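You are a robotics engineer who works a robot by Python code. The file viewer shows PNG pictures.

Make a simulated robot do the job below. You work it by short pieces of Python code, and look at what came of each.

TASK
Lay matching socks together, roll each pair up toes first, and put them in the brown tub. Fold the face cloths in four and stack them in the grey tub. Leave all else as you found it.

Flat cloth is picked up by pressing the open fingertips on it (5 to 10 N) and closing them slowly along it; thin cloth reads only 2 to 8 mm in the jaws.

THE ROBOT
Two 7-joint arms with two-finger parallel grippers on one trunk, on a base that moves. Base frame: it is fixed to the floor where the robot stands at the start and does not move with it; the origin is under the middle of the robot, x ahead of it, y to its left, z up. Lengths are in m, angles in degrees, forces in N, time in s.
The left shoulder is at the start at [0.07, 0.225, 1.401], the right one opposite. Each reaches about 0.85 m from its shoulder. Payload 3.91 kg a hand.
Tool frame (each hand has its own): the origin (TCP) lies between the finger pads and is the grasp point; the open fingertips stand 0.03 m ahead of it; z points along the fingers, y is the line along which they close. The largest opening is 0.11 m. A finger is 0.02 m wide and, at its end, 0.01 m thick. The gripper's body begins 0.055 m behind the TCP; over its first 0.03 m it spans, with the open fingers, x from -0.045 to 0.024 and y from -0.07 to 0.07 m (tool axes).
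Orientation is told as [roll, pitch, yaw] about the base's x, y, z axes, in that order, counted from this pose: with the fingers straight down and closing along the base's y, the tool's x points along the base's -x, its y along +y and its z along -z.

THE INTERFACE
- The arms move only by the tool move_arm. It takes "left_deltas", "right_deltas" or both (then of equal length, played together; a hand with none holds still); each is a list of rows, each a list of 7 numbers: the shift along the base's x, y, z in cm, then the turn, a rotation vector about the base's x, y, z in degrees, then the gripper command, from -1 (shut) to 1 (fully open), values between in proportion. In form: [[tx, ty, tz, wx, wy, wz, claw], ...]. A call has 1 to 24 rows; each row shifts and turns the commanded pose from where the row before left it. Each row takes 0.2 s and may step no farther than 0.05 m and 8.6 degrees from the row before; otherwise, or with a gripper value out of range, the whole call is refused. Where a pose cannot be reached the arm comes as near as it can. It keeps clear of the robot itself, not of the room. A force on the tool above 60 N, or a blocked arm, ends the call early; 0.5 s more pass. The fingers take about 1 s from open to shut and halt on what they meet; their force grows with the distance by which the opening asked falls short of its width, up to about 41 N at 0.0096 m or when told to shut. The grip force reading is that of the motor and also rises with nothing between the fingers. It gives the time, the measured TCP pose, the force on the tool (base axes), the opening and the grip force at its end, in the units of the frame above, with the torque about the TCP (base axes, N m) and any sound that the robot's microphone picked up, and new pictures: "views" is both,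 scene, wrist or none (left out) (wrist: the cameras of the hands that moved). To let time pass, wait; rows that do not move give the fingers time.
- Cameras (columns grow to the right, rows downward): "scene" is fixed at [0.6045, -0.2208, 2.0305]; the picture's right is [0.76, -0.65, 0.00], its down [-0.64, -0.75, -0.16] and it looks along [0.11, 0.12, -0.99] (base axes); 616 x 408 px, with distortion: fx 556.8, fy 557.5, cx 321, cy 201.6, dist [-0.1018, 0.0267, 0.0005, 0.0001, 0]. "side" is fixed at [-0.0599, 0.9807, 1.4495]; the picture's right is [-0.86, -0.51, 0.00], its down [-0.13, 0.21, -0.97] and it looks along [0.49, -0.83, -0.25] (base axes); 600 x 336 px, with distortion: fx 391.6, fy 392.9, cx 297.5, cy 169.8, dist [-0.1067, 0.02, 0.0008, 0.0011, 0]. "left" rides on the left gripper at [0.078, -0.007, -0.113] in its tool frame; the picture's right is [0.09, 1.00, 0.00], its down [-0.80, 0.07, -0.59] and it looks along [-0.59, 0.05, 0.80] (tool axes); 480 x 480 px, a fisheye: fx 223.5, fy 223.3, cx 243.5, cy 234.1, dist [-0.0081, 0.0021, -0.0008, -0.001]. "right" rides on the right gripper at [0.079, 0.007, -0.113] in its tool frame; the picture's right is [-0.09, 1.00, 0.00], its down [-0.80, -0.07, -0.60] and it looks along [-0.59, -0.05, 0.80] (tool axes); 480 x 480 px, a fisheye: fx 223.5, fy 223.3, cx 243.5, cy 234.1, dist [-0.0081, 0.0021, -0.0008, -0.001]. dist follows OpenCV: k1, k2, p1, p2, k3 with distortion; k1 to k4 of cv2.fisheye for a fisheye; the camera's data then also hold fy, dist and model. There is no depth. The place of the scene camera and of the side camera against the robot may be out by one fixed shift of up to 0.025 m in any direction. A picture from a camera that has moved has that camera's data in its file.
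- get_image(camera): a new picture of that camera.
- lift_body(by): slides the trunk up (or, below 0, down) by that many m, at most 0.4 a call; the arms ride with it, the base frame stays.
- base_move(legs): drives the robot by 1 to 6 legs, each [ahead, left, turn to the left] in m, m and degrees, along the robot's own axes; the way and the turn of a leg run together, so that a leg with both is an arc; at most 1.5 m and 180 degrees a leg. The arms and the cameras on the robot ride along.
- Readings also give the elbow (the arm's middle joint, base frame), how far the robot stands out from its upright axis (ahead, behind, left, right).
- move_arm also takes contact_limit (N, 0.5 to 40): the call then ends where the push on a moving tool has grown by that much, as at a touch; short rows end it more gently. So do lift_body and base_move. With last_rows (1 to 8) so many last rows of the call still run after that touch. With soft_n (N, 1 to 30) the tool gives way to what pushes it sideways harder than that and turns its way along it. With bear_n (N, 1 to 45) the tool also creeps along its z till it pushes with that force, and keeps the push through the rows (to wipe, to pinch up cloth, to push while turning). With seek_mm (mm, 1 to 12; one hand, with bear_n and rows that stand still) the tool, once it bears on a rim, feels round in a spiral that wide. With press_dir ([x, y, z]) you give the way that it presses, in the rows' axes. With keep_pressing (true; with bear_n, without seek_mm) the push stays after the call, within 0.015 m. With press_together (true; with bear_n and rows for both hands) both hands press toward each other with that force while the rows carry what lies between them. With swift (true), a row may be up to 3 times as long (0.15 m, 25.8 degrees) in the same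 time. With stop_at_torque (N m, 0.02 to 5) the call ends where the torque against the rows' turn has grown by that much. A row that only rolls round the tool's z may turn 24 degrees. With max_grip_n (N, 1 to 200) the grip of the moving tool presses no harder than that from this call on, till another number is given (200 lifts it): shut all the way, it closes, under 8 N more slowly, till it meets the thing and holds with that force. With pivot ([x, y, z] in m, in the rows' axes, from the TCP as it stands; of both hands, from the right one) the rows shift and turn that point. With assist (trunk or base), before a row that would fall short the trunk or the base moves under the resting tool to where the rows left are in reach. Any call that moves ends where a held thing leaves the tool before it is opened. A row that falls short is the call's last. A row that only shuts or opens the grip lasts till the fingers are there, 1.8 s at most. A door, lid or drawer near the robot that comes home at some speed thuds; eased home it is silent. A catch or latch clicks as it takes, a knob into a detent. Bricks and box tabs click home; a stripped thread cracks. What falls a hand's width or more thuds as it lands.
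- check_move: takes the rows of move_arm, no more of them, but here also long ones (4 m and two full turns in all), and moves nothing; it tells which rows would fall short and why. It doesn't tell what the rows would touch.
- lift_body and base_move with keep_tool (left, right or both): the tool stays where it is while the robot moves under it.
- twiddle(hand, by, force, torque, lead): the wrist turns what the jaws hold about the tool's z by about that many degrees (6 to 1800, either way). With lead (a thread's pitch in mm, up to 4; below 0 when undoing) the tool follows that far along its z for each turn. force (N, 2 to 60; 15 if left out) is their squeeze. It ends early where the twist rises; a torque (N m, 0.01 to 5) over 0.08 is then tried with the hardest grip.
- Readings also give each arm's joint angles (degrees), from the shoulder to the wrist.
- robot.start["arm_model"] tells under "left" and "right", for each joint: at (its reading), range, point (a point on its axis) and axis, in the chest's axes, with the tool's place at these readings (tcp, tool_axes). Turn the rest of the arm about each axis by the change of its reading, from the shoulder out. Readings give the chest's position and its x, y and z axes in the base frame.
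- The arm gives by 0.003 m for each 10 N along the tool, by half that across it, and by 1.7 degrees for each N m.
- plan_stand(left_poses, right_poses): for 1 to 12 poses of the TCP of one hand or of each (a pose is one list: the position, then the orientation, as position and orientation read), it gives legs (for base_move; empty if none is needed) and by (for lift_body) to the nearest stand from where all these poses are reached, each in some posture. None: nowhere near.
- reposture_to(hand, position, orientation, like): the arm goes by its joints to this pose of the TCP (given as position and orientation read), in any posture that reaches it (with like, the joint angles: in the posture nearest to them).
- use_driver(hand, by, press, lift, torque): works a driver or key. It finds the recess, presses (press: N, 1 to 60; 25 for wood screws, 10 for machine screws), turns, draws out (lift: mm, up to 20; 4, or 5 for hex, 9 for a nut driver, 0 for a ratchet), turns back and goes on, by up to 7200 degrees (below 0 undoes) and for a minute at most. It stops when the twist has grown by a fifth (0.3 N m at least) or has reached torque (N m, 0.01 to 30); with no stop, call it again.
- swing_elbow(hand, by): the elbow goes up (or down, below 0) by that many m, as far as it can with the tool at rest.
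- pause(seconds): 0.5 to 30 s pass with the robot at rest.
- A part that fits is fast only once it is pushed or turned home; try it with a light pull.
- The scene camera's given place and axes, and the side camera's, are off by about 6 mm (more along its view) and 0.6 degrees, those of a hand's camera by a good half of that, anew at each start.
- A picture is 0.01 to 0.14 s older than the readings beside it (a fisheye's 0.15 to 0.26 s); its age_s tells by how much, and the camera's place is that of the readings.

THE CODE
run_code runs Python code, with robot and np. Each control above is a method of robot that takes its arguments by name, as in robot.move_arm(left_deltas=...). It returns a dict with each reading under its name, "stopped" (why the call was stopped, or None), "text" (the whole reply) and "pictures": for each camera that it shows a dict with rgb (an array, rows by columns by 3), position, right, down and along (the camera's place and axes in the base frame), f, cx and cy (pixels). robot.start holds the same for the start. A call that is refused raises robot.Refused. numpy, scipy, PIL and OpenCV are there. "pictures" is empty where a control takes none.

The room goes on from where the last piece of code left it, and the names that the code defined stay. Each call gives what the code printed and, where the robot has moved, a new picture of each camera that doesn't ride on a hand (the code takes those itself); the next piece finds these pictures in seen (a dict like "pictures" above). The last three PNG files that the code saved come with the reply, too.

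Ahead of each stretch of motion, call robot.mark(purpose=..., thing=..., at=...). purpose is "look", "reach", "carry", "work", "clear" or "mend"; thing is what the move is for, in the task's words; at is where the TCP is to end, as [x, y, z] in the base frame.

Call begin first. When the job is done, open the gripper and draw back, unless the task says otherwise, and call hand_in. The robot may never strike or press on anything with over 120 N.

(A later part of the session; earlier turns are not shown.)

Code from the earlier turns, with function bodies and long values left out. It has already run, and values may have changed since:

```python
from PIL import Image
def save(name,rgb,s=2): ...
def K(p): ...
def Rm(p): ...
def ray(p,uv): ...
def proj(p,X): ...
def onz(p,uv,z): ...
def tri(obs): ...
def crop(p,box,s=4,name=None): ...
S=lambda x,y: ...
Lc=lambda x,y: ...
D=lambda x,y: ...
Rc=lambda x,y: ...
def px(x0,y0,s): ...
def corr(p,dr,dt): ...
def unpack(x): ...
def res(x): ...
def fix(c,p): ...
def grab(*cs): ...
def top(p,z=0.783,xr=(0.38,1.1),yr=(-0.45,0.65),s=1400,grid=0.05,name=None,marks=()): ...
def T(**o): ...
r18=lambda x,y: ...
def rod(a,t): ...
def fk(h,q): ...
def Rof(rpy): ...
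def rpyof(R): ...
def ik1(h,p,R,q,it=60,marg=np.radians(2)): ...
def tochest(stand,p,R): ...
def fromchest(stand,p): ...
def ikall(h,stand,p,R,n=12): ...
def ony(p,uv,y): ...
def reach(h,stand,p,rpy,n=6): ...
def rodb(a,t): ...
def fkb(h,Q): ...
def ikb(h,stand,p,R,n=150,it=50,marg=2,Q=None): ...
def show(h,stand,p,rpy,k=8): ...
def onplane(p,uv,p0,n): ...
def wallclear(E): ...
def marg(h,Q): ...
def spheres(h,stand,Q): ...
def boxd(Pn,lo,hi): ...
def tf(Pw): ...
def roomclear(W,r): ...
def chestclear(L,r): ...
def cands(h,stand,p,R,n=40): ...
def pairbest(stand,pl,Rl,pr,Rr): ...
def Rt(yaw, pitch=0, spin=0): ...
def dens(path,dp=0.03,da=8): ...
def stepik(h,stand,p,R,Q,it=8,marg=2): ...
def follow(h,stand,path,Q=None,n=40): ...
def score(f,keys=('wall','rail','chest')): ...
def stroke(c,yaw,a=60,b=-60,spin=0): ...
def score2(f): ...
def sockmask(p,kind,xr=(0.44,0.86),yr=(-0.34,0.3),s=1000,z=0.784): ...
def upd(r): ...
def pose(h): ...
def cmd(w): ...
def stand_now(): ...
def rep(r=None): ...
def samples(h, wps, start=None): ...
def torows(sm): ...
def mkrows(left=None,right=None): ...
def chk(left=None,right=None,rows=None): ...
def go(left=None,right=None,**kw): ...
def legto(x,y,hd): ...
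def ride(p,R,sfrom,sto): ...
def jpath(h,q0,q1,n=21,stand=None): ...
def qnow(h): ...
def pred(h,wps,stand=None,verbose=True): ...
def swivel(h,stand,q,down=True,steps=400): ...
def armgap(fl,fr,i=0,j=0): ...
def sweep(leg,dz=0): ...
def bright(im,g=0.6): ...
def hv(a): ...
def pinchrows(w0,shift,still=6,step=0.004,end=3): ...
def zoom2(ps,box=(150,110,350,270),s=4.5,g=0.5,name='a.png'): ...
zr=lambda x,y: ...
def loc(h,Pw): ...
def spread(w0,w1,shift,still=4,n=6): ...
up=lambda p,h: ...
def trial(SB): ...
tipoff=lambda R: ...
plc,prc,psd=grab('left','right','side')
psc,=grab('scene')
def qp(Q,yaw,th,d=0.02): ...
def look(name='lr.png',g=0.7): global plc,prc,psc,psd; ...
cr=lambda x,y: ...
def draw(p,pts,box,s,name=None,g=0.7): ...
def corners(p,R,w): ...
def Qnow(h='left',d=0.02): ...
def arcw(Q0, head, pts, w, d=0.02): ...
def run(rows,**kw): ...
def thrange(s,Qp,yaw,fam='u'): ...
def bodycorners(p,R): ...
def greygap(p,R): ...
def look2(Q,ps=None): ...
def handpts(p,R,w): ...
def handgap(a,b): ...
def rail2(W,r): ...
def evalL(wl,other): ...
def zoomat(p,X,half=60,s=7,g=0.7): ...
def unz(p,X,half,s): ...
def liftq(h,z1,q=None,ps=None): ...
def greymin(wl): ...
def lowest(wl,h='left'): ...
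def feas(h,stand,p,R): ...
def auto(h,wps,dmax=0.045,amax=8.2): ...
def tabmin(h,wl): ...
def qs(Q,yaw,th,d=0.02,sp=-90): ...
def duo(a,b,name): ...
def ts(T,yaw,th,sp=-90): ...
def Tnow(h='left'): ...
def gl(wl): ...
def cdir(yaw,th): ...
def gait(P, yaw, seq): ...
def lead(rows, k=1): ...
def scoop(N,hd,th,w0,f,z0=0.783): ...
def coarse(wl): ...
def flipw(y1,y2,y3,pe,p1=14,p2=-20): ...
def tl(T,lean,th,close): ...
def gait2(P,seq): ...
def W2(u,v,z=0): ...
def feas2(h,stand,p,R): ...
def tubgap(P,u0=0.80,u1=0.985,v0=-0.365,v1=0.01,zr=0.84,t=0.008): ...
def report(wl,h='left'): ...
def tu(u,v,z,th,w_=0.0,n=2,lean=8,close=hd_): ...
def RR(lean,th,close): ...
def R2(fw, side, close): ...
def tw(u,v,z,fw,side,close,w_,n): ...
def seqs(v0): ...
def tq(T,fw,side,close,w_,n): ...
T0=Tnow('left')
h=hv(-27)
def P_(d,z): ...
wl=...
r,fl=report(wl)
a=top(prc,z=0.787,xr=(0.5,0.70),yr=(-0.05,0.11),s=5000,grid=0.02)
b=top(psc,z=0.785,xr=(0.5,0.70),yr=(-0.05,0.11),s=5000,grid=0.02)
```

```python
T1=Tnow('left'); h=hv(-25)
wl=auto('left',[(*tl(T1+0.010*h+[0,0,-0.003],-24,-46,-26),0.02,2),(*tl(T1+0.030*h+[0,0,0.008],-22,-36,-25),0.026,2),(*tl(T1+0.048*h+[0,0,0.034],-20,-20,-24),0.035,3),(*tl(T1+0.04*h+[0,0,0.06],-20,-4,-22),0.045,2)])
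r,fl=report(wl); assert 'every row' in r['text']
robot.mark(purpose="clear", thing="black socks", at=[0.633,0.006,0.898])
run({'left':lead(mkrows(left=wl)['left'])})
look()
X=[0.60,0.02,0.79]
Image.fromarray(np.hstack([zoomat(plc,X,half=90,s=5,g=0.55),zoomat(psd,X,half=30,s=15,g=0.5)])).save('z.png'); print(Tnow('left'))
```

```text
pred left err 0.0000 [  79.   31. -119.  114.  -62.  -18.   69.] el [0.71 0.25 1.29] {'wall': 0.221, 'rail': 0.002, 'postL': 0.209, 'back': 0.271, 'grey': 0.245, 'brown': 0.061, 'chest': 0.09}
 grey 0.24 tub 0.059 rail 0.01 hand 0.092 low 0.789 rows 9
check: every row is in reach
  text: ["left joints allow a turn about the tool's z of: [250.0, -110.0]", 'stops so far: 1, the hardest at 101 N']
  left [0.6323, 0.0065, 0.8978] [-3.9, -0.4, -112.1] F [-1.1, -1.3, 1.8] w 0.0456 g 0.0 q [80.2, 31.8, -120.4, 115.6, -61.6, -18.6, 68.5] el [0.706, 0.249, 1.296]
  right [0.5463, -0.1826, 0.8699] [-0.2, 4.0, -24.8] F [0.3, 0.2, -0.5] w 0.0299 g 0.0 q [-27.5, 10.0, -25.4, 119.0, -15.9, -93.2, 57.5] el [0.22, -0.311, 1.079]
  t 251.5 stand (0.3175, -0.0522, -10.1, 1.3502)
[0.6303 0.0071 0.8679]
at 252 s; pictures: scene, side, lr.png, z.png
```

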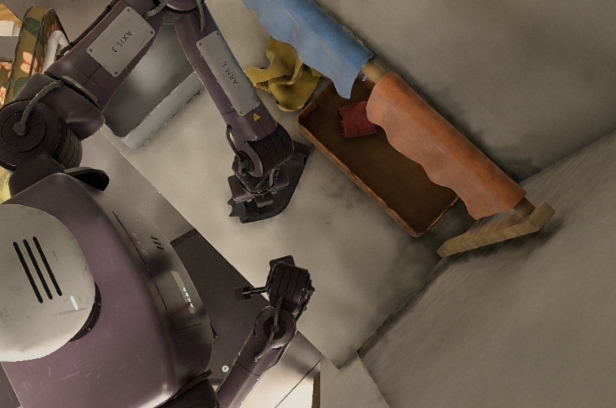

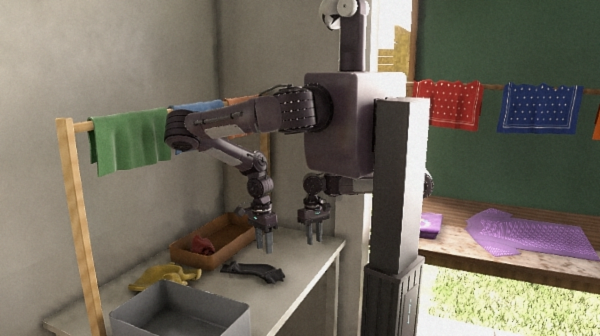

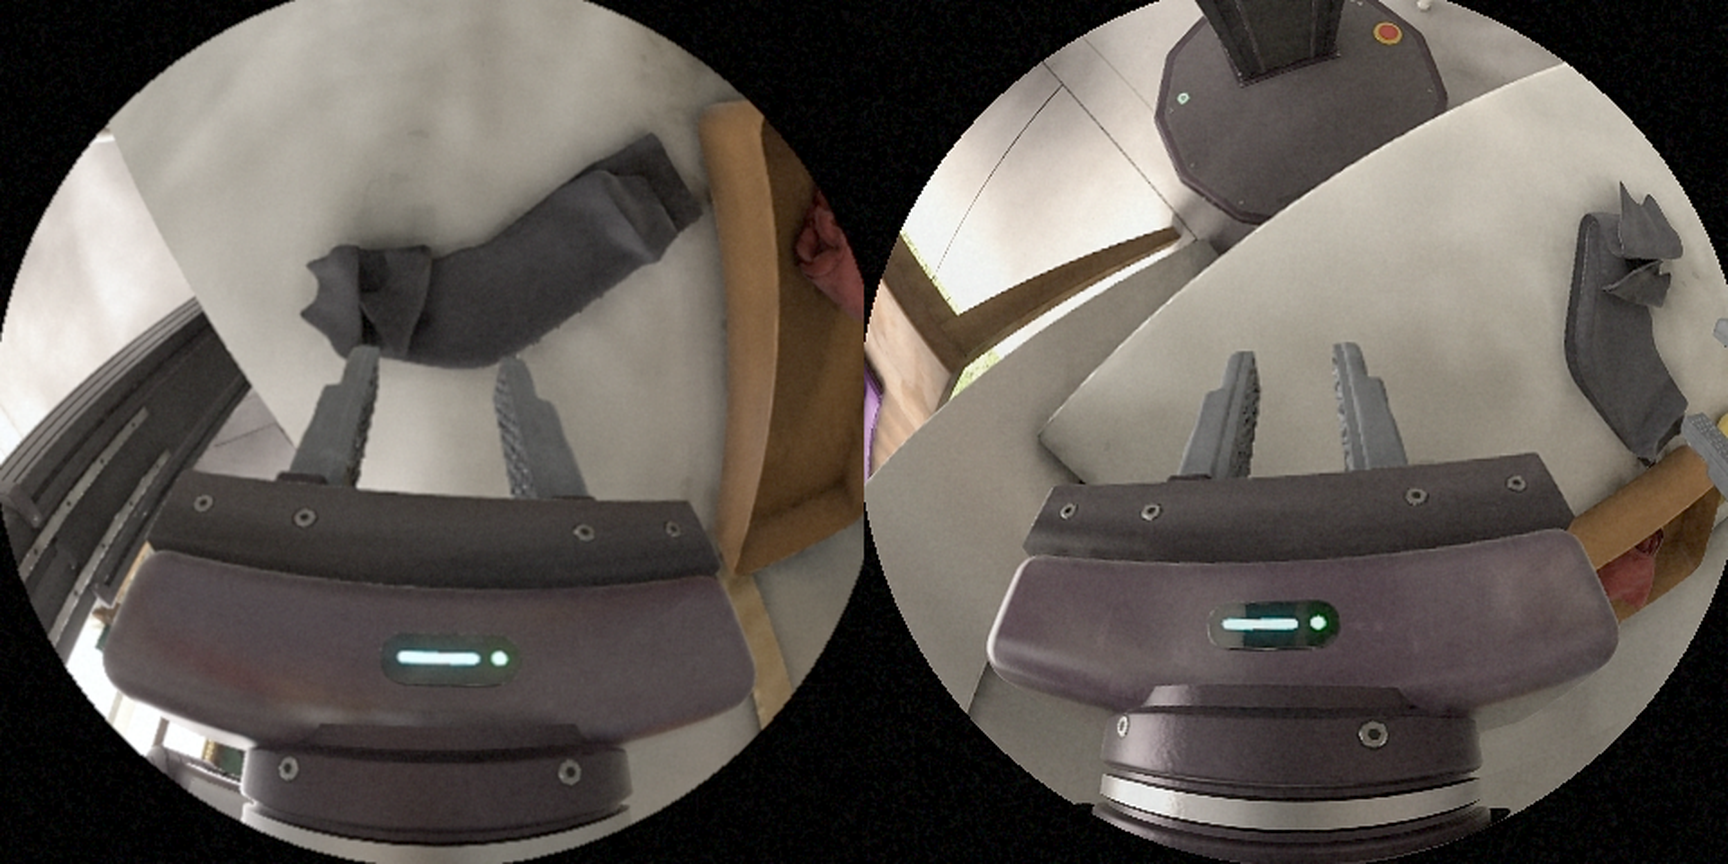

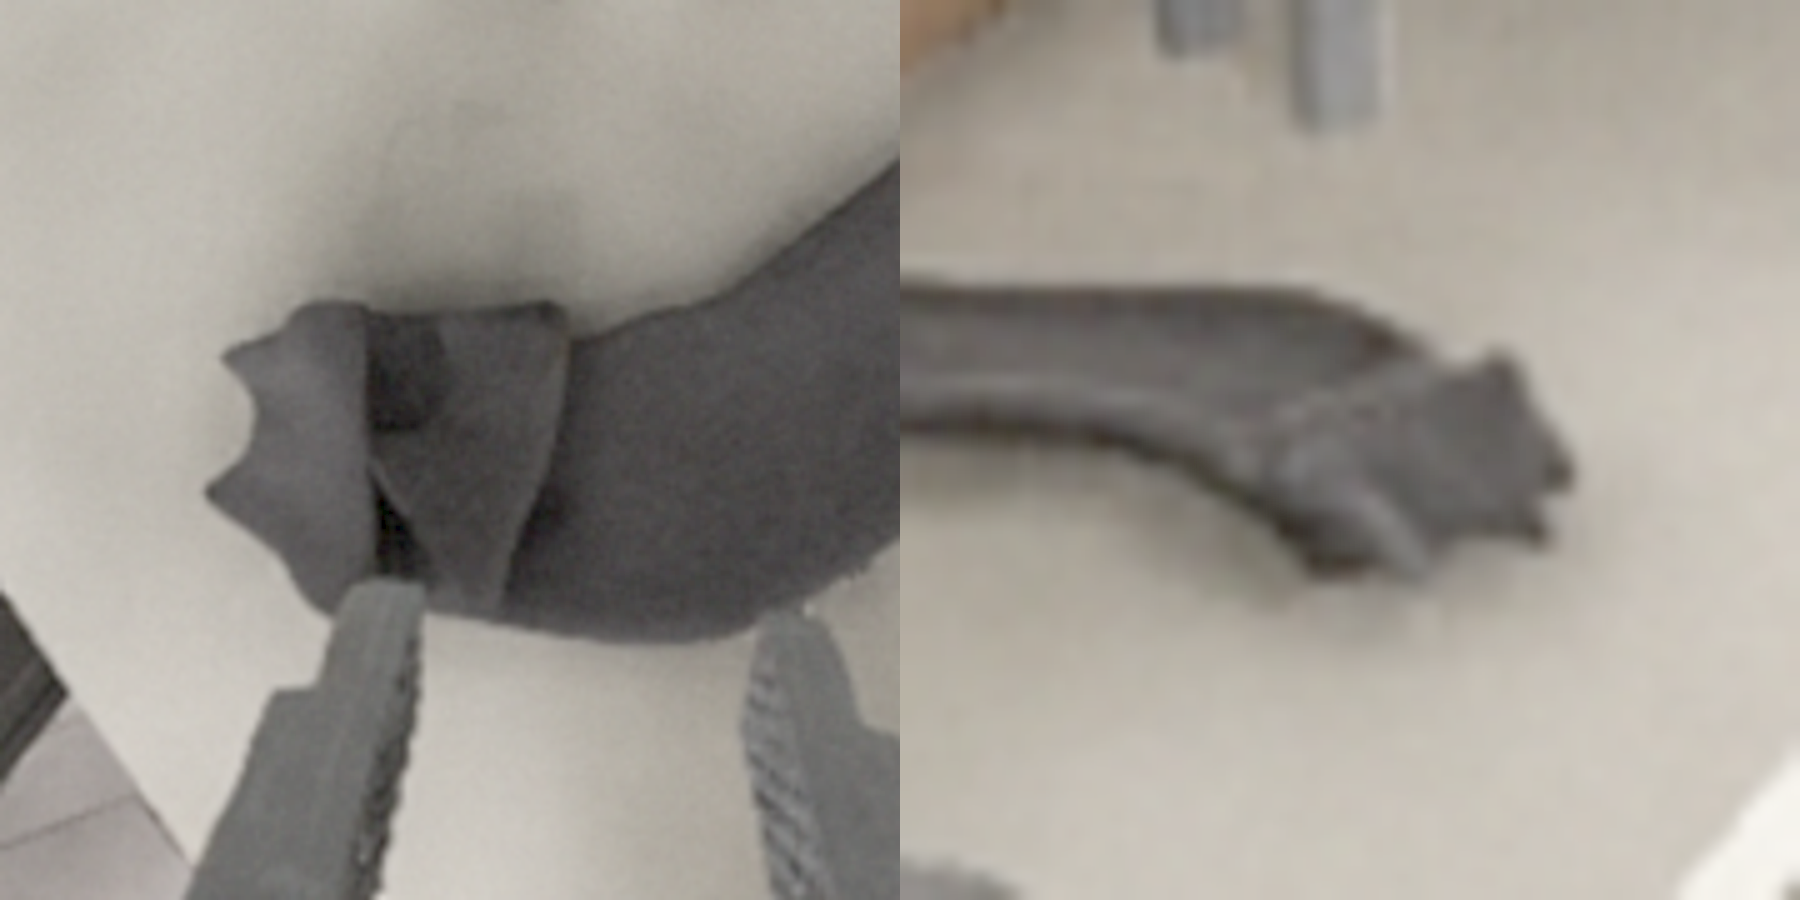

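```python
X=[0.59,0.03,0.80]
Image.fromarray(np.hstack([zoomat(prc,X,half=45,s=10,g=0.55),zoomat(plc,X,half=50,s=9,g=0.5)])).save('z.png')
a=top(plc,z=0.80,xr=(0.52,0.70),yr=(-0.05,0.11),s=5000,grid=0.02); b=top(psc,z=0.80,xr=(0.52,0.70),yr=(-0.05,0.11),s=5000,grid=0.02)
Image.fromarray(np.hstack([bright(a,0.55),bright(b,0.55)])).save('t.png')
print(prc['position'],plc['position'])
```

```text
[ 0.4869 -0.1436  0.989 ] [0.6634 0.0798 1.0087]
at 252 s; pictures: z.png, t.png
```

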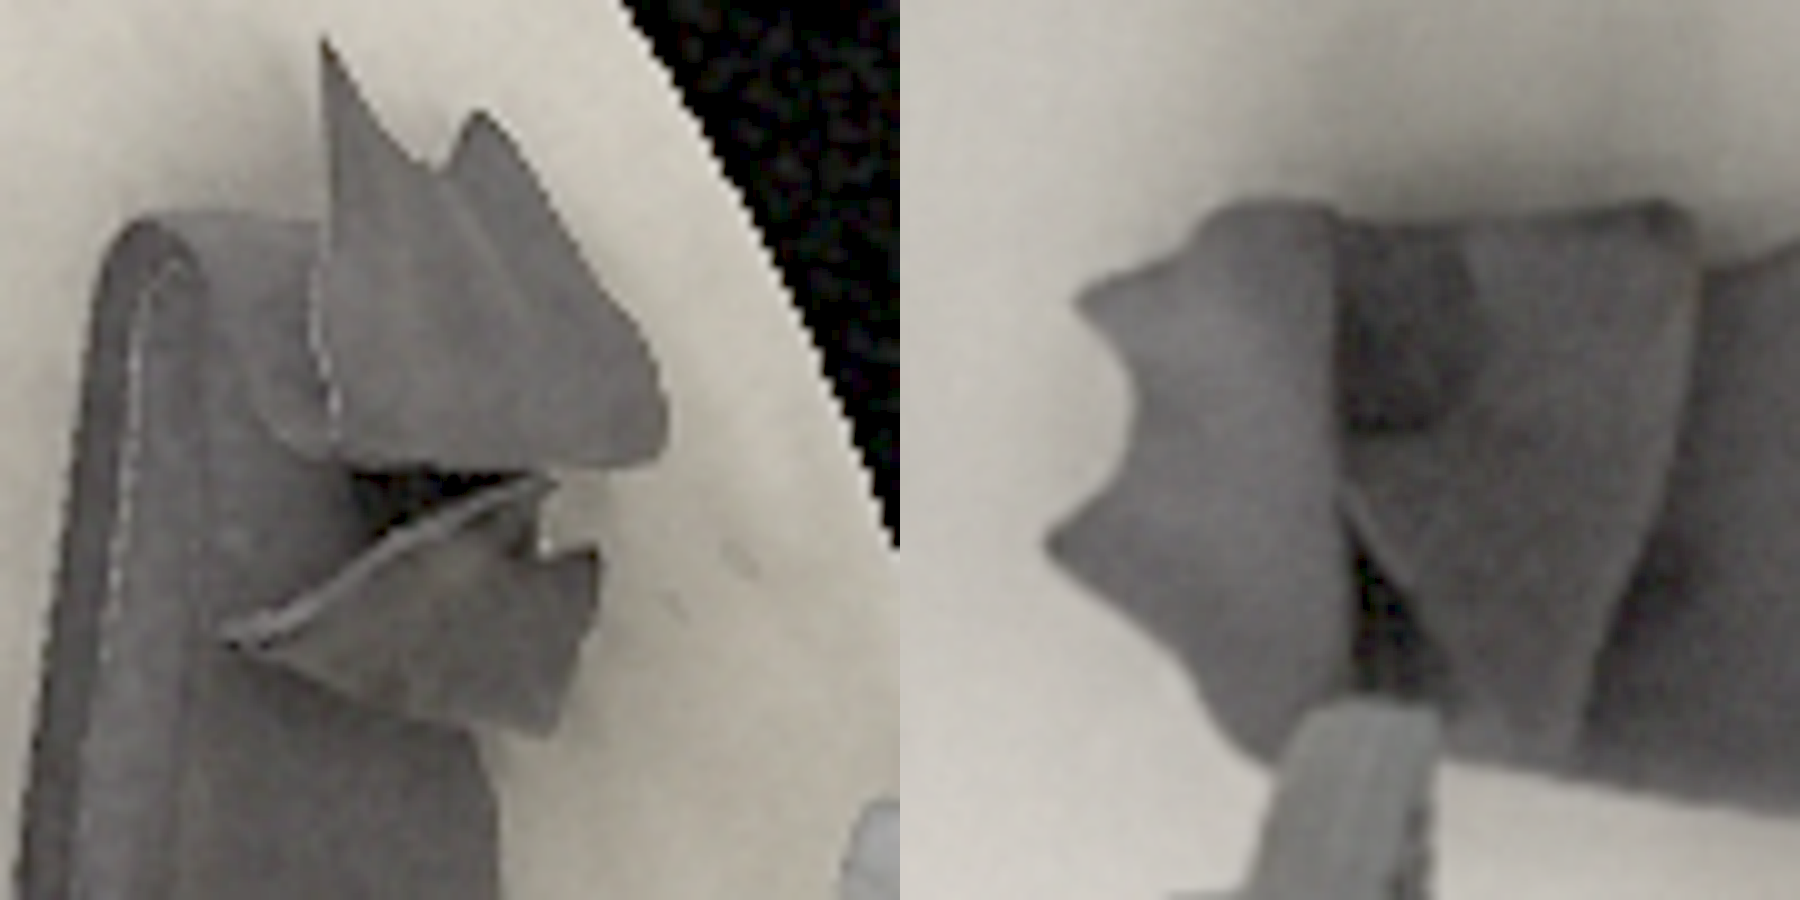

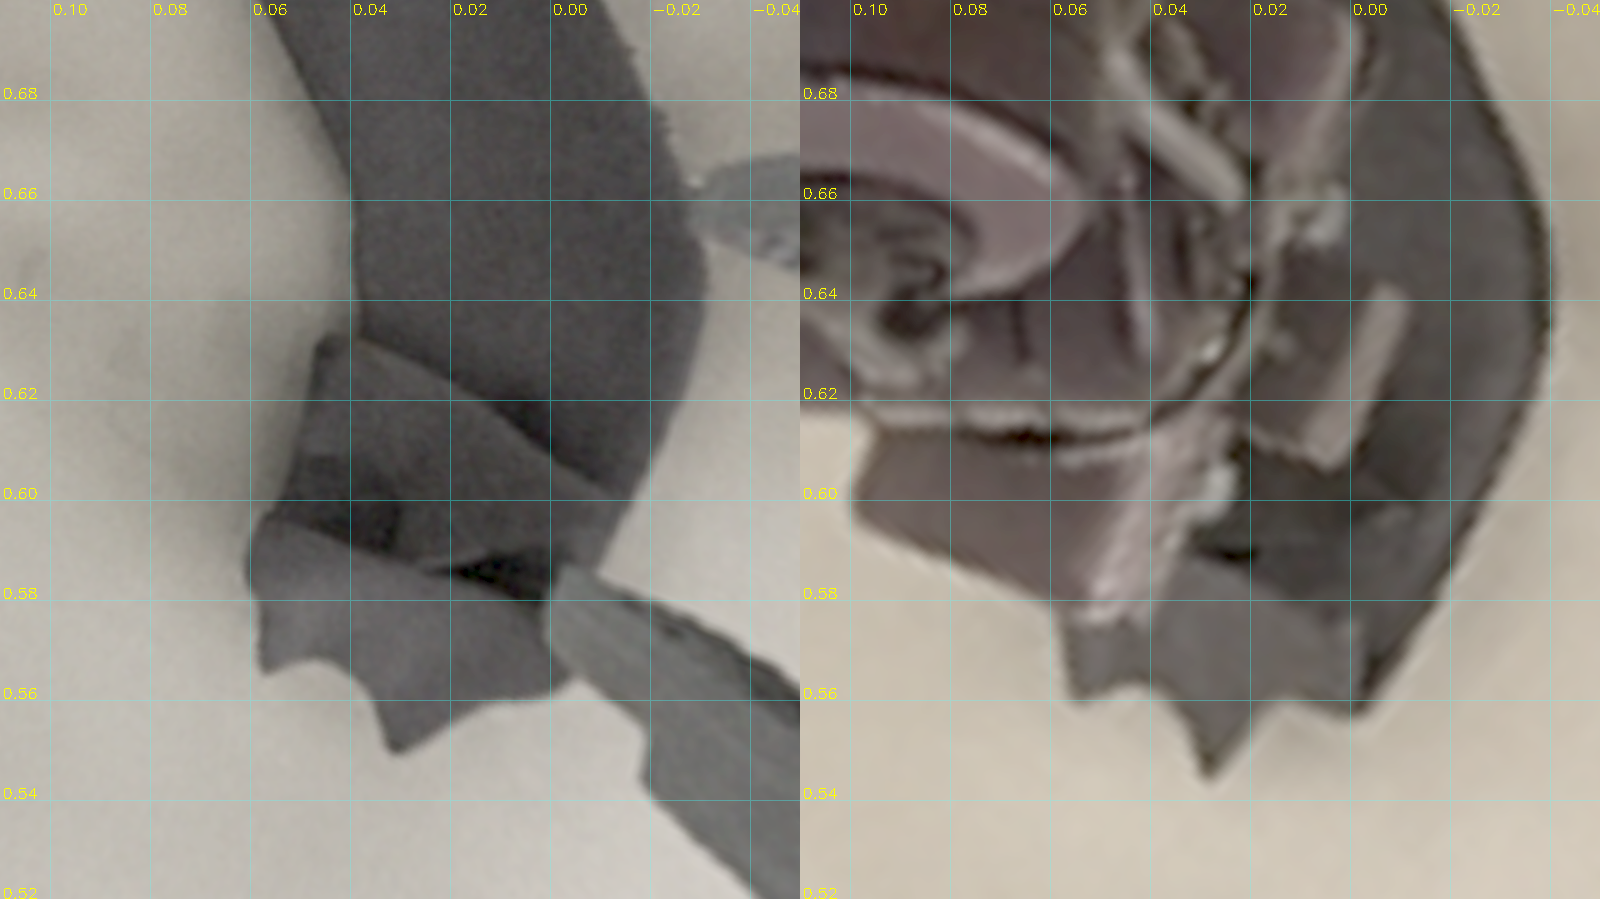

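```python
X=[0.59,0.03,0.80]
fr=unz(prc,X,45,10); fl_=unz(plc,X,50,9)
pts={'oR':((325,38),(1045-900,545)),'oL':((480,112),(1075-900,300)),'notch':((437,170),(1135-900,400)),'apexL':((668,420),(1320-900,210)),'iR':((555,482),(1343-900,490)),'iL':((598,548),(1340-900,428)),'ifL':((550,735),(1690-900,210)),'ifR':((220,638),(1570-900,745))}
for k,(a,b) in pts.items():
    Xp,e=tri([(prc,fr(*a)),(plc,fl_(*b))]); d=Xp-np.array([0.572,0.027,0]); print(k,Xp.round(4),e,'s %.3f lat %.3f'%(d@hv(-27),d@hv(63)))
```

```text
oR [0.5447 0.03   0.7923] [array([-0.2,  0.6]), array([-0.7, -0.1])] s -0.026 lat -0.010
oL [0.5597 0.0564 0.7884] [array([-0.2,  0.4]), array([-0.5, -0.1])] s -0.024 lat 0.021
notch [0.5631 0.043  0.7917] [array([-0.3,  0.6]), array([-0.7, -0.2])] s -0.015 lat 0.010
apexL [0.5959 0.0595 0.8071] [array([-0.8,  2. ]), array([-2.8, -0.7])] s 0.007 lat 0.040
iR [0.5911 0.0305 0.8145] [array([-0.4,  1. ]), array([-1.2, -0.3])] s 0.015 lat 0.012
iL [0.5968 0.0359 0.8172] [array([ 0.6, -1.5]), array([1.9, 0.6])] s 0.018 lat 0.019
ifL [0.6326 0.0442 0.7952] [array([-0., -0.]), array([ 0., -0.])] s 0.046 lat 0.043
ifR [ 0.5995 -0.0112  0.7986] [array([-0.4,  1.2]), array([-1.2, -0.4])] s 0.042 lat -0.022
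at 252 s; pictures: none, as the robot has not moved
```

```python
B=np.array([0.572,0.027,0]); hd=-27; h=hv(hd); l=hv(hd+90)
def SL(s,z,lat=0.002): return B+s*h+lat*l+np.array([0,0,z])
def fromfront(F,w_,th): return F-w_/2*cdir(hd,th)
for th in (27,22):
    T_a=fromfront(SL(-0.003,0.7865+0.037*np.sin(np.radians(th))),0.037,th)
    ap=auto('left',[(*ts(SL(0.0,0.85),hd,10),0.04,3),(*ts(T_a+[0,0,0.018]-0.004*h,hd,th-2),0.037,2),(*ts(T_a,hd,th),0.037,2)])
    print(th,T_a); r,fl=report(ap)
```

```text
27 [0.5555 0.0376 0.7949]
pred left err 0.0085 [  50.   42. -145.  118.   43.  -60.  -16.] el [0.62 0.32 1.19] {'wall': 0.312, 'rail': 0.003, 'postL': 0.168, 'back': 0.278, 'grey': 0.14, 'brown': 0.146, 'chest': 0.071}
 grey 0.138 tub 0.14 rail 0.011 hand 0.086 low 0.781 rows 7
check: every row is in reach
22 [0.555  0.0379 0.7934]
pred left err 0.0001 [  58.   41. -145.  120.   17.  -61.    7.] el [0.65 0.31 1.21] {'wall': 0.312, 'rail': 0.003, 'postL': 0.169, 'back': 0.278, 'grey': 0.147, 'brown': 0.146, 'chest': 0.072}
 grey 0.144 tub 0.14 rail 0.011 hand 0.086 low 0.782 rows 7
check: every row is in reach
at 252 s; pictures: scene, side
```

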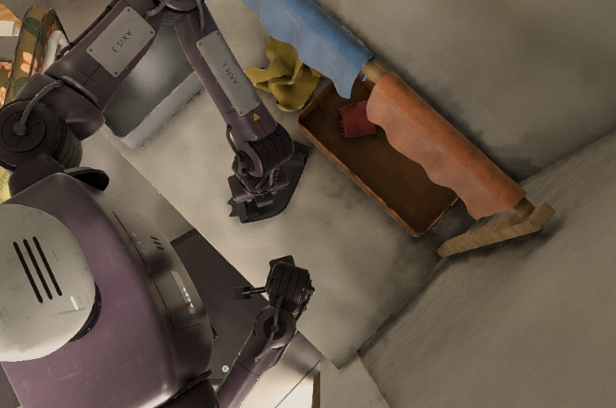

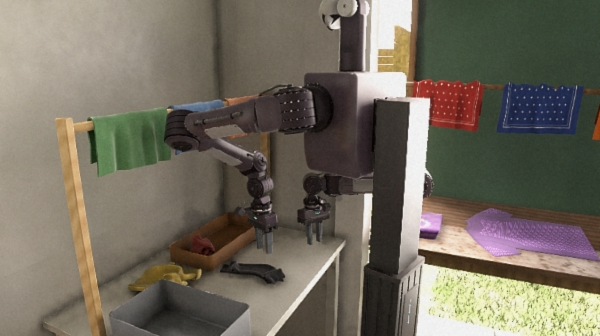

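```python
th=22
T_a=fromfront(SL(-0.003,0.7865+0.037*np.sin(np.radians(th))),0.037,th)
ap=auto('left',[(*ts(SL(0.0,0.85),hd,9),0.04,3),(*ts(T_a+[0,0,0.018]-0.002*h,hd,th-3),0.037,2),(*ts(T_a,hd,th),0.037,2)])
r=chk(left=ap); assert 'every row' in r['text']
robot.mark(purpose="mend", thing="bent-back toe tip of the black socks", at=[0.56,0.035,0.815])
go(left=ap)
look()
X=[0.575,0.03,0.795]
Image.fromarray(np.hstack([zoomat(prc,X,half=45,s=10,g=0.55),zoomat(plc,X,half=75,s=6,g=0.5)])).save('z.png'); print(Tnow('left'))
```

```text
check: every row is in reach
  text: ["left joints allow a turn about the tool's z of: [180.0, -290.0]", 'stops so far: 1, the hardest at 101 N']
  left [0.5441, 0.0434, 0.8215] [21.8, -0.1, -116.7] F [1.1, -0.3, 1.7] w 0.0384 g 0.1 q [58.8, 40.4, -146.6, 120.2, 19.2, -61.2, 6.6] el [0.649, 0.302, 1.215]
  right [0.5465, -0.1823, 0.87] [-0.2, 4.0, -24.8] F [0.7, 0.7, -0.1] w 0.0299 g 0.0 q [-27.3, 10.0, -25.3, 118.6, -15.9, -93.0, 57.5] el [0.221, -0.311, 1.08]
  t 253.6 stand (0.3176, -0.0522, -10.1, 1.3517)
[0.554  0.0384 0.7936]
at 254 s; pictures: scene, side, lr.png, z.png
```

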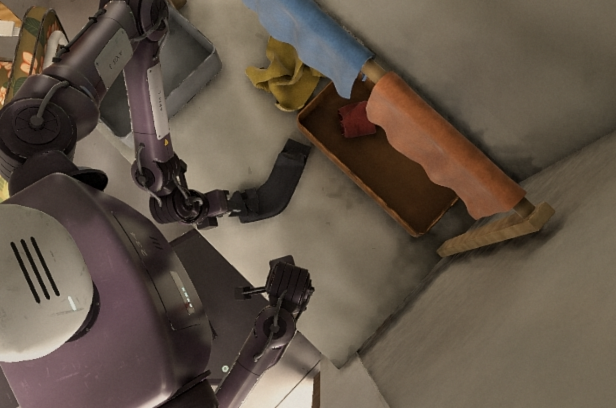

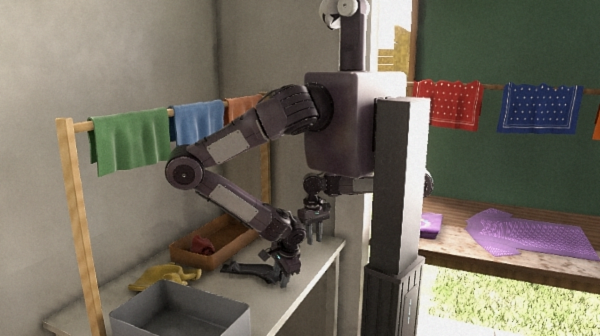

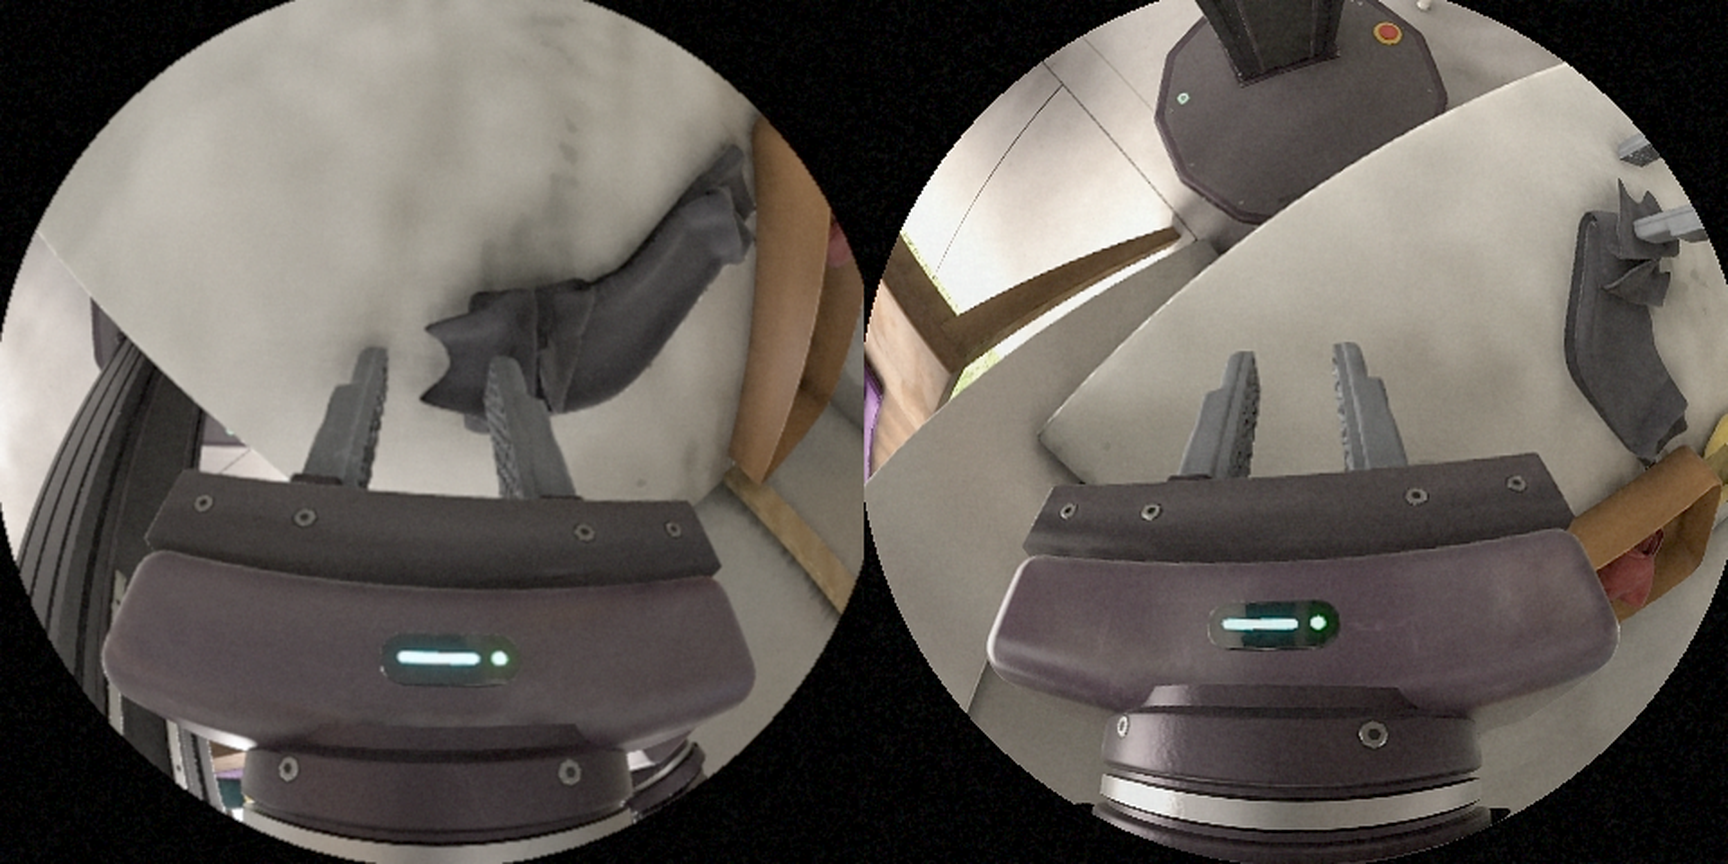

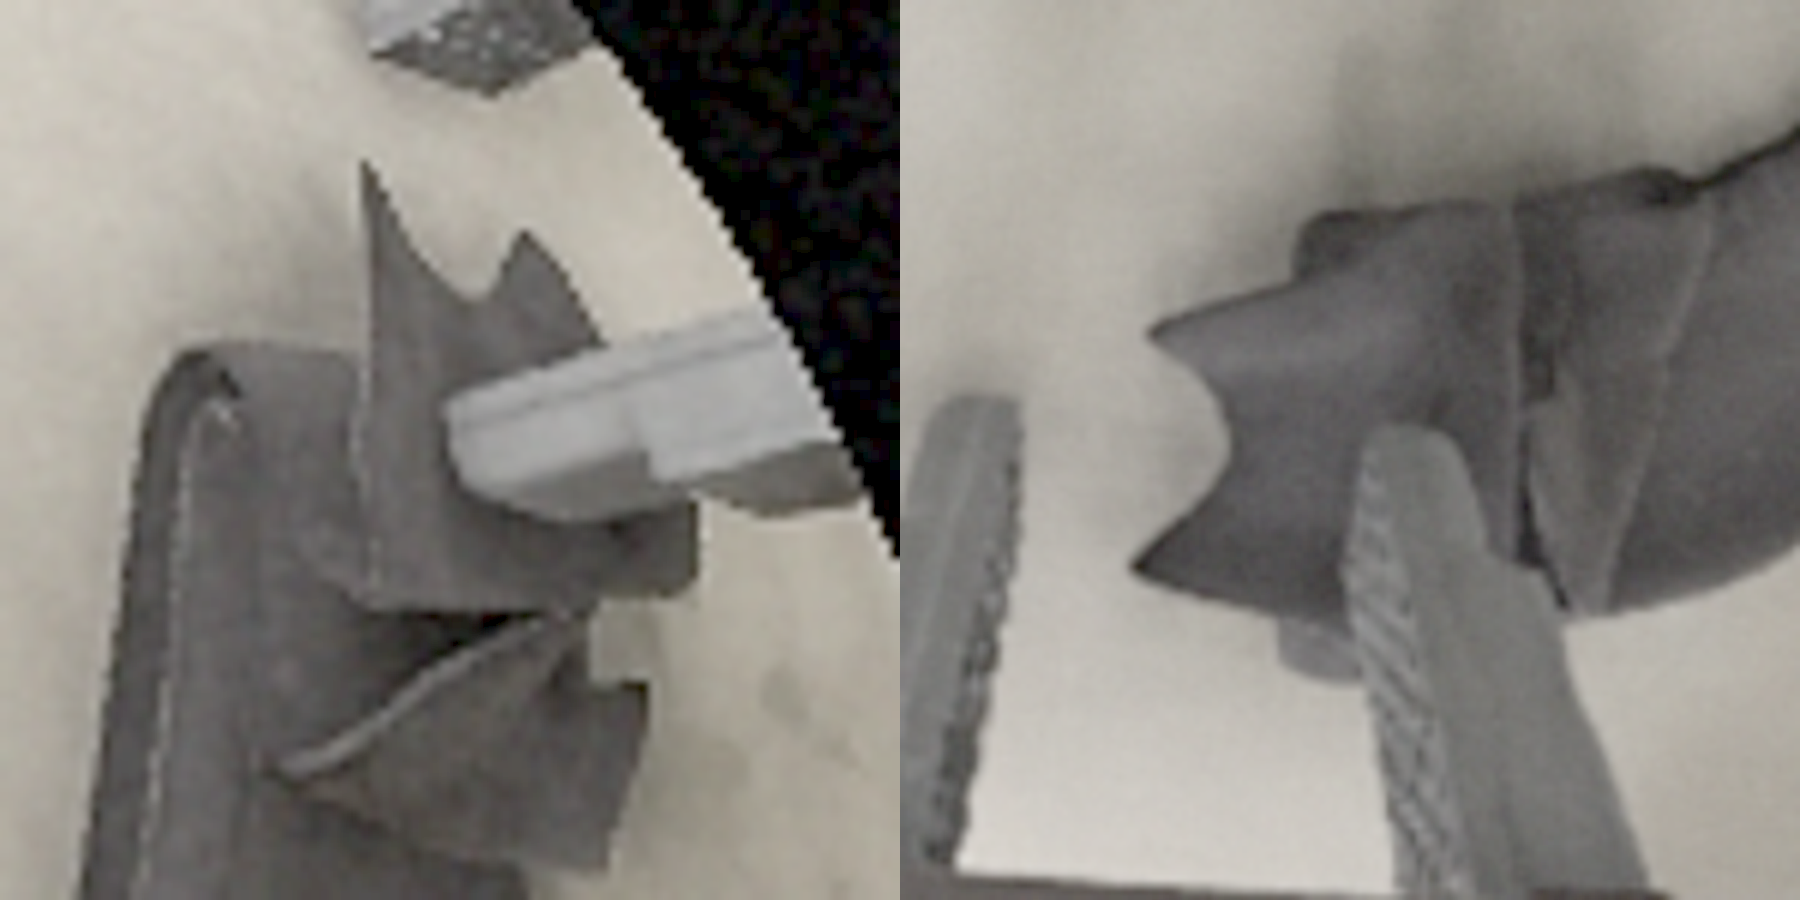

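```python
zr=0.7855
def edge(s,w_,th): return (*ts(fromfront(SL(s,zr+w_*np.sin(np.radians(th))),w_,th),hd,th),w_)
wl=[(*edge(-0.004,0.02,22),2),(*edge(-0.004,0.002,22)[:2],0.0,3),(None,None,0.0,1)]
r=chk(left=wl); assert 'every row' in r['text']
run({'left':lead(mkrows(left=wl)['left'])})
look()
Image.fromarray(np.hstack([zoomat(prc,X,half=45,s=10,g=0.55),zoomat(plc,X,half=75,s=6,g=0.5)])).save('z.png'); print(Tnow('left'))
```

```text
check: every row is in reach
  text: ["left joints allow a turn about the tool's z of: [190.0, -290.0]", 'stops so far: 1, the hardest at 101 N']
  left [0.5581, 0.0365, 0.8138] [22.2, 0.0, -117.3] F [-1.0, -0.2, 5.3] w 0.0 g 18.3 q [51.3, 45.6, -135.8, 117.8, 16.8, -58.8, -0.8] el [0.623, 0.326, 1.203]
  right [0.546, -0.1822, 0.8701] [-0.2, 4.0, -24.8] F [0.4, 0.7, 0.0] w 0.0299 g 0.1 q [-27.3, 10.0, -25.3, 118.7, -15.9, -93.0, 57.5] el [0.221, -0.311, 1.08]
  t 254.8 stand (0.3175, -0.0522, -10.1, 1.3516)
[0.5682 0.0313 0.786 ]
at 255 s; pictures: scene, side, lr.png, z.png
```

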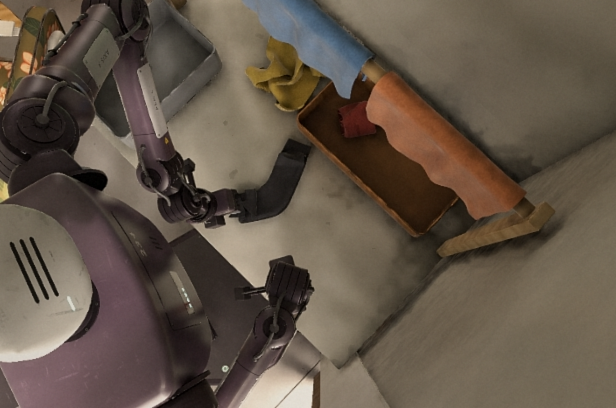

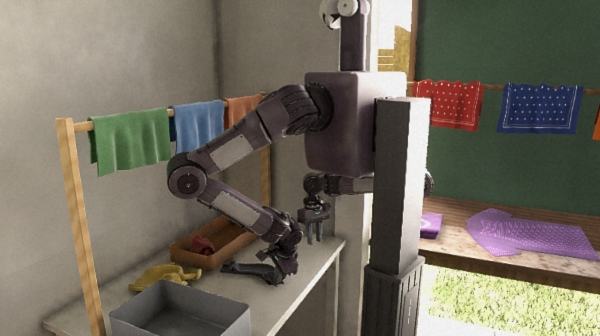

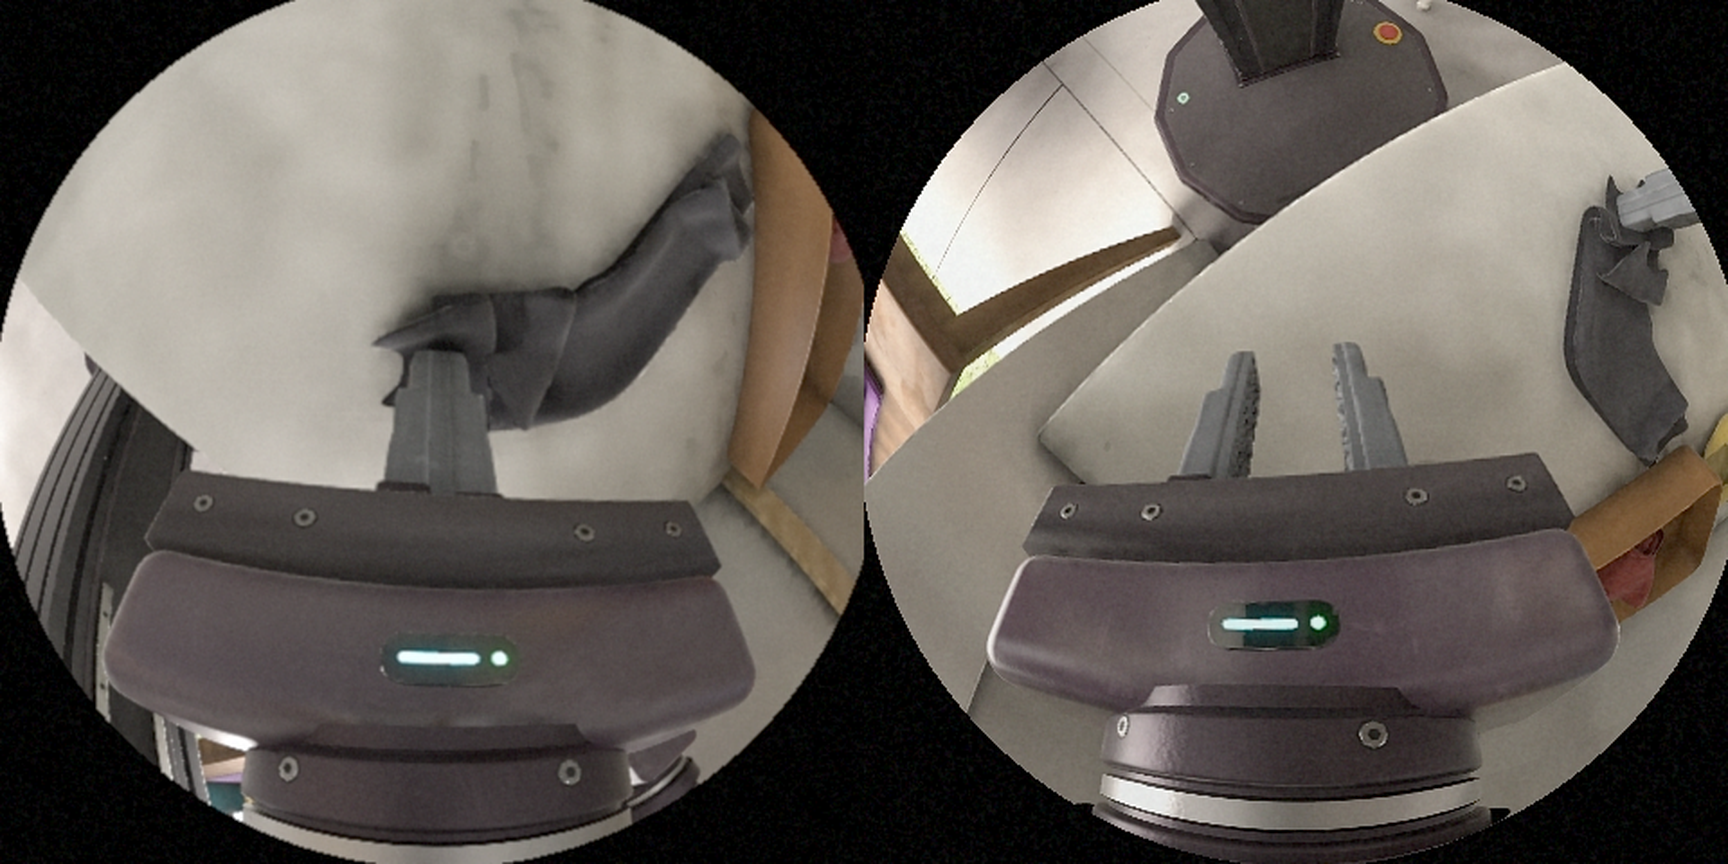

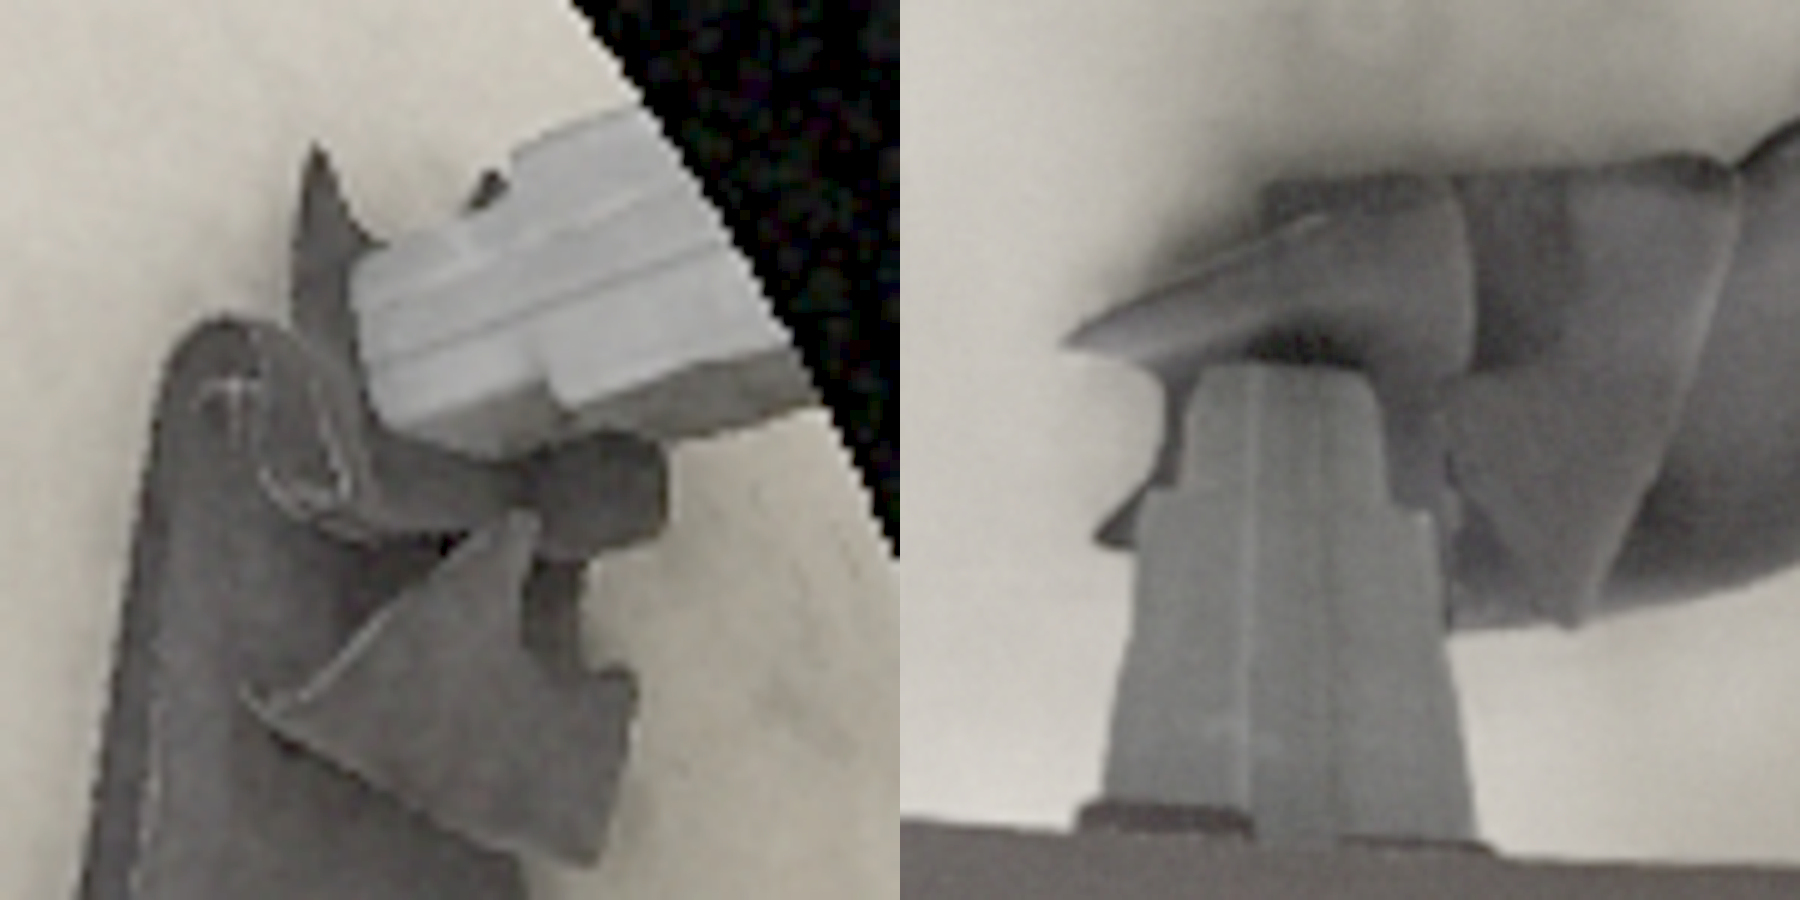

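```python
def rear(s,w_,th,n,lat=0.002,z0=0.7818,hh=None,dz=0):
    hh=hd if hh is None else hh
    P=SL(s,z0+0.01*np.sin(np.radians(th))+dz,lat); return (*ts(P+w_/2*cdir(hh,th),hh,th),w_,n)
sc=auto('left',[(*ts(SL(-0.008,0.806),hd,22),0.03,2),rear(-0.037,0.05,22,2,dz=0.008),rear(-0.034,0.05,23,1),rear(-0.012,0.05,30,2),rear(0.014,0.05,37,3,lat=0.003,hh=-24)])
r,fl=report(sc)
for i in range(0,len(fl['Q'])): print(np.degrees(fl['Q'][i][0]).round())
print([ (j['range']) for j in robot.start['arm_model']['left']['joints']] if 'joints' in robot.start['arm_model']['left'] else robot.start['arm_model']['left'])
```

```text
pred left err 0.0000 [  48.   36. -145.  112.   59.  -59.  -24.] el [0.63 0.29 1.17] {'wall': 0.362, 'rail': 0.067, 'postL': 0.162, 'back': 0.342, 'grey': 0.138, 'brown': 0.194, 'chest': 0.107}
 grey 0.148 tub 0.167 rail 0.075 hand 0.089 low 0.781 rows 10
check: every row is in reach
[  51.   45. -135.  117.   15.  -59.    0.]
[  52.   46. -135.  120.   15.  -60.   -0.]
[  52.   47. -135.  122.   15.  -61.   -1.]
[  52.   47. -136.  122.   16.  -61.   -1.]
[  52.   47. -137.  121.   18.  -61.   -2.]
[  52.   45. -138.  119.   21.  -60.   -3.]
[  54.   41. -144.  118.   31.  -60.   -6.]
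[  52.   40. -145.  117.   42.  -59.  -14.]
[  51.   39. -145.  115.   48.  -59.  -18.]
[  49.   38. -145.  114.   54.  -59.  -21.]
[  48.   36. -145.  112.   59.  -59.  -24.]
{'at': [145.26, 9.33, -137.0, 75.06, -77.39, 60.01, 138.66], 'range': [[-66.0, 170.0], [-23.0, 147.0], [-147.0, 147.0], [2.0, 144.0], [-84.0, 84.0], [-115.0, 115.0], [-172.0, 172.0]], 'point': [[0.0645, 0.156, 0.0003], [0.0645, 0.226, 0.0003], [0.1148, 0.2406, 0.0735], [0.2455, 0.2613, 0.2377], [0.4772, 0.0946, 0.226], [0.5263, 0.1374, 0.1888], [0.5267, 0.1373, 0.1338]], 'axis': [[0.0, -1.0, 0.0007], [-0.824, 0.0004, 0.5666], [-0.5591, -0.1627, -0.813], [0.4948, 0.7214, -0.4846], [-0.3686, -0.3308, -0.8687], [-0.66, 0.7512, -0.006], [-0.0079, 0.0011, 1.0]], 'slides': [False, False, False, False, False, False, False], 'tcp': [0.5278, 0.1372, -0.0012], 'tool_axes': [[-1.0, 0.0006, -0.0079], [0.0006, 1.0, -0.0011], [0.0079, -0.0011, -1.0]]}
at 255 s; pictures: scene, side
```

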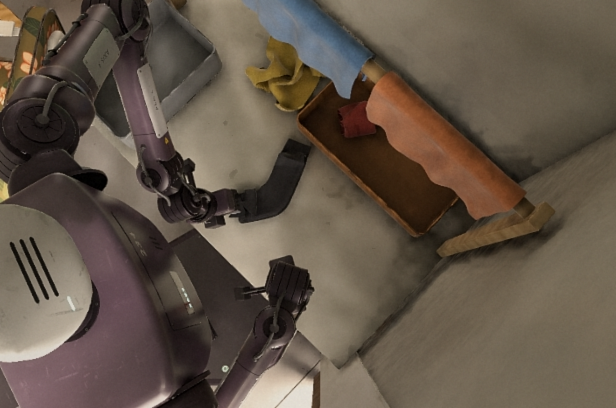

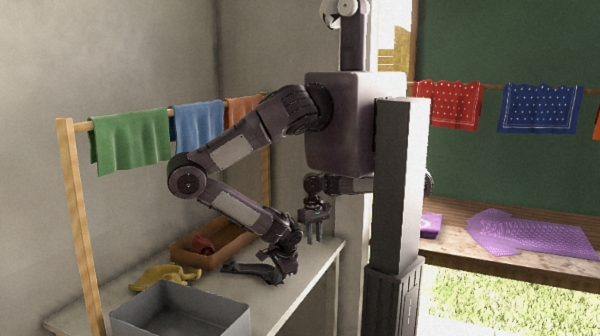

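```python
robot.mark(purpose="reach", thing="toe end of the black socks, second turn", at=[0.587,0.022,0.826])
sc1=auto('left',[(*ts(SL(-0.008,0.806),hd,22),0.035,2),rear(-0.038,0.05,22,2,dz=0.008),rear(-0.036,0.05,23,2),rear(-0.008,0.05,31,3)])
r=chk(left=sc1); assert 'every row' in r['text']
go(left=sc1)
look()
X=[0.58,0.028,0.795]
Image.fromarray(np.hstack([zoomat(prc,X,half=45,s=10,g=0.55),zoomat(plc,X,half=75,s=6,g=0.5)])).save('z.png'); print(Tnow('left'))
```

```text
check: every row is in reach
  text: ["left joints allow a turn about the tool's z of: [150.0, -280.0]", 'stops so far: 1, the hardest at 101 N']
  left [0.5714, 0.0288, 0.8257] [31.0, 0.1, -116.8] F [-0.5, -0.7, 1.2] w 0.0503 g 0.1 q [40.8, 46.7, -132.6, 116.3, 46.0, -55.3, -28.3] el [0.593, 0.335, 1.178]
  right [0.5464, -0.1823, 0.87] [-0.2, 4.0, -24.8] F [0.1, 0.6, -0.3] w 0.0299 g 0.1 q [-27.3, 9.9, -25.3, 118.7, -15.9, -93.1, 57.4] el [0.221, -0.311, 1.079]
  t 257.1 stand (0.3175, -0.0522, -10.1, 1.351)
[0.5852 0.0219 0.8   ]
at 257 s; pictures: scene, side, lr.png, z.png
```

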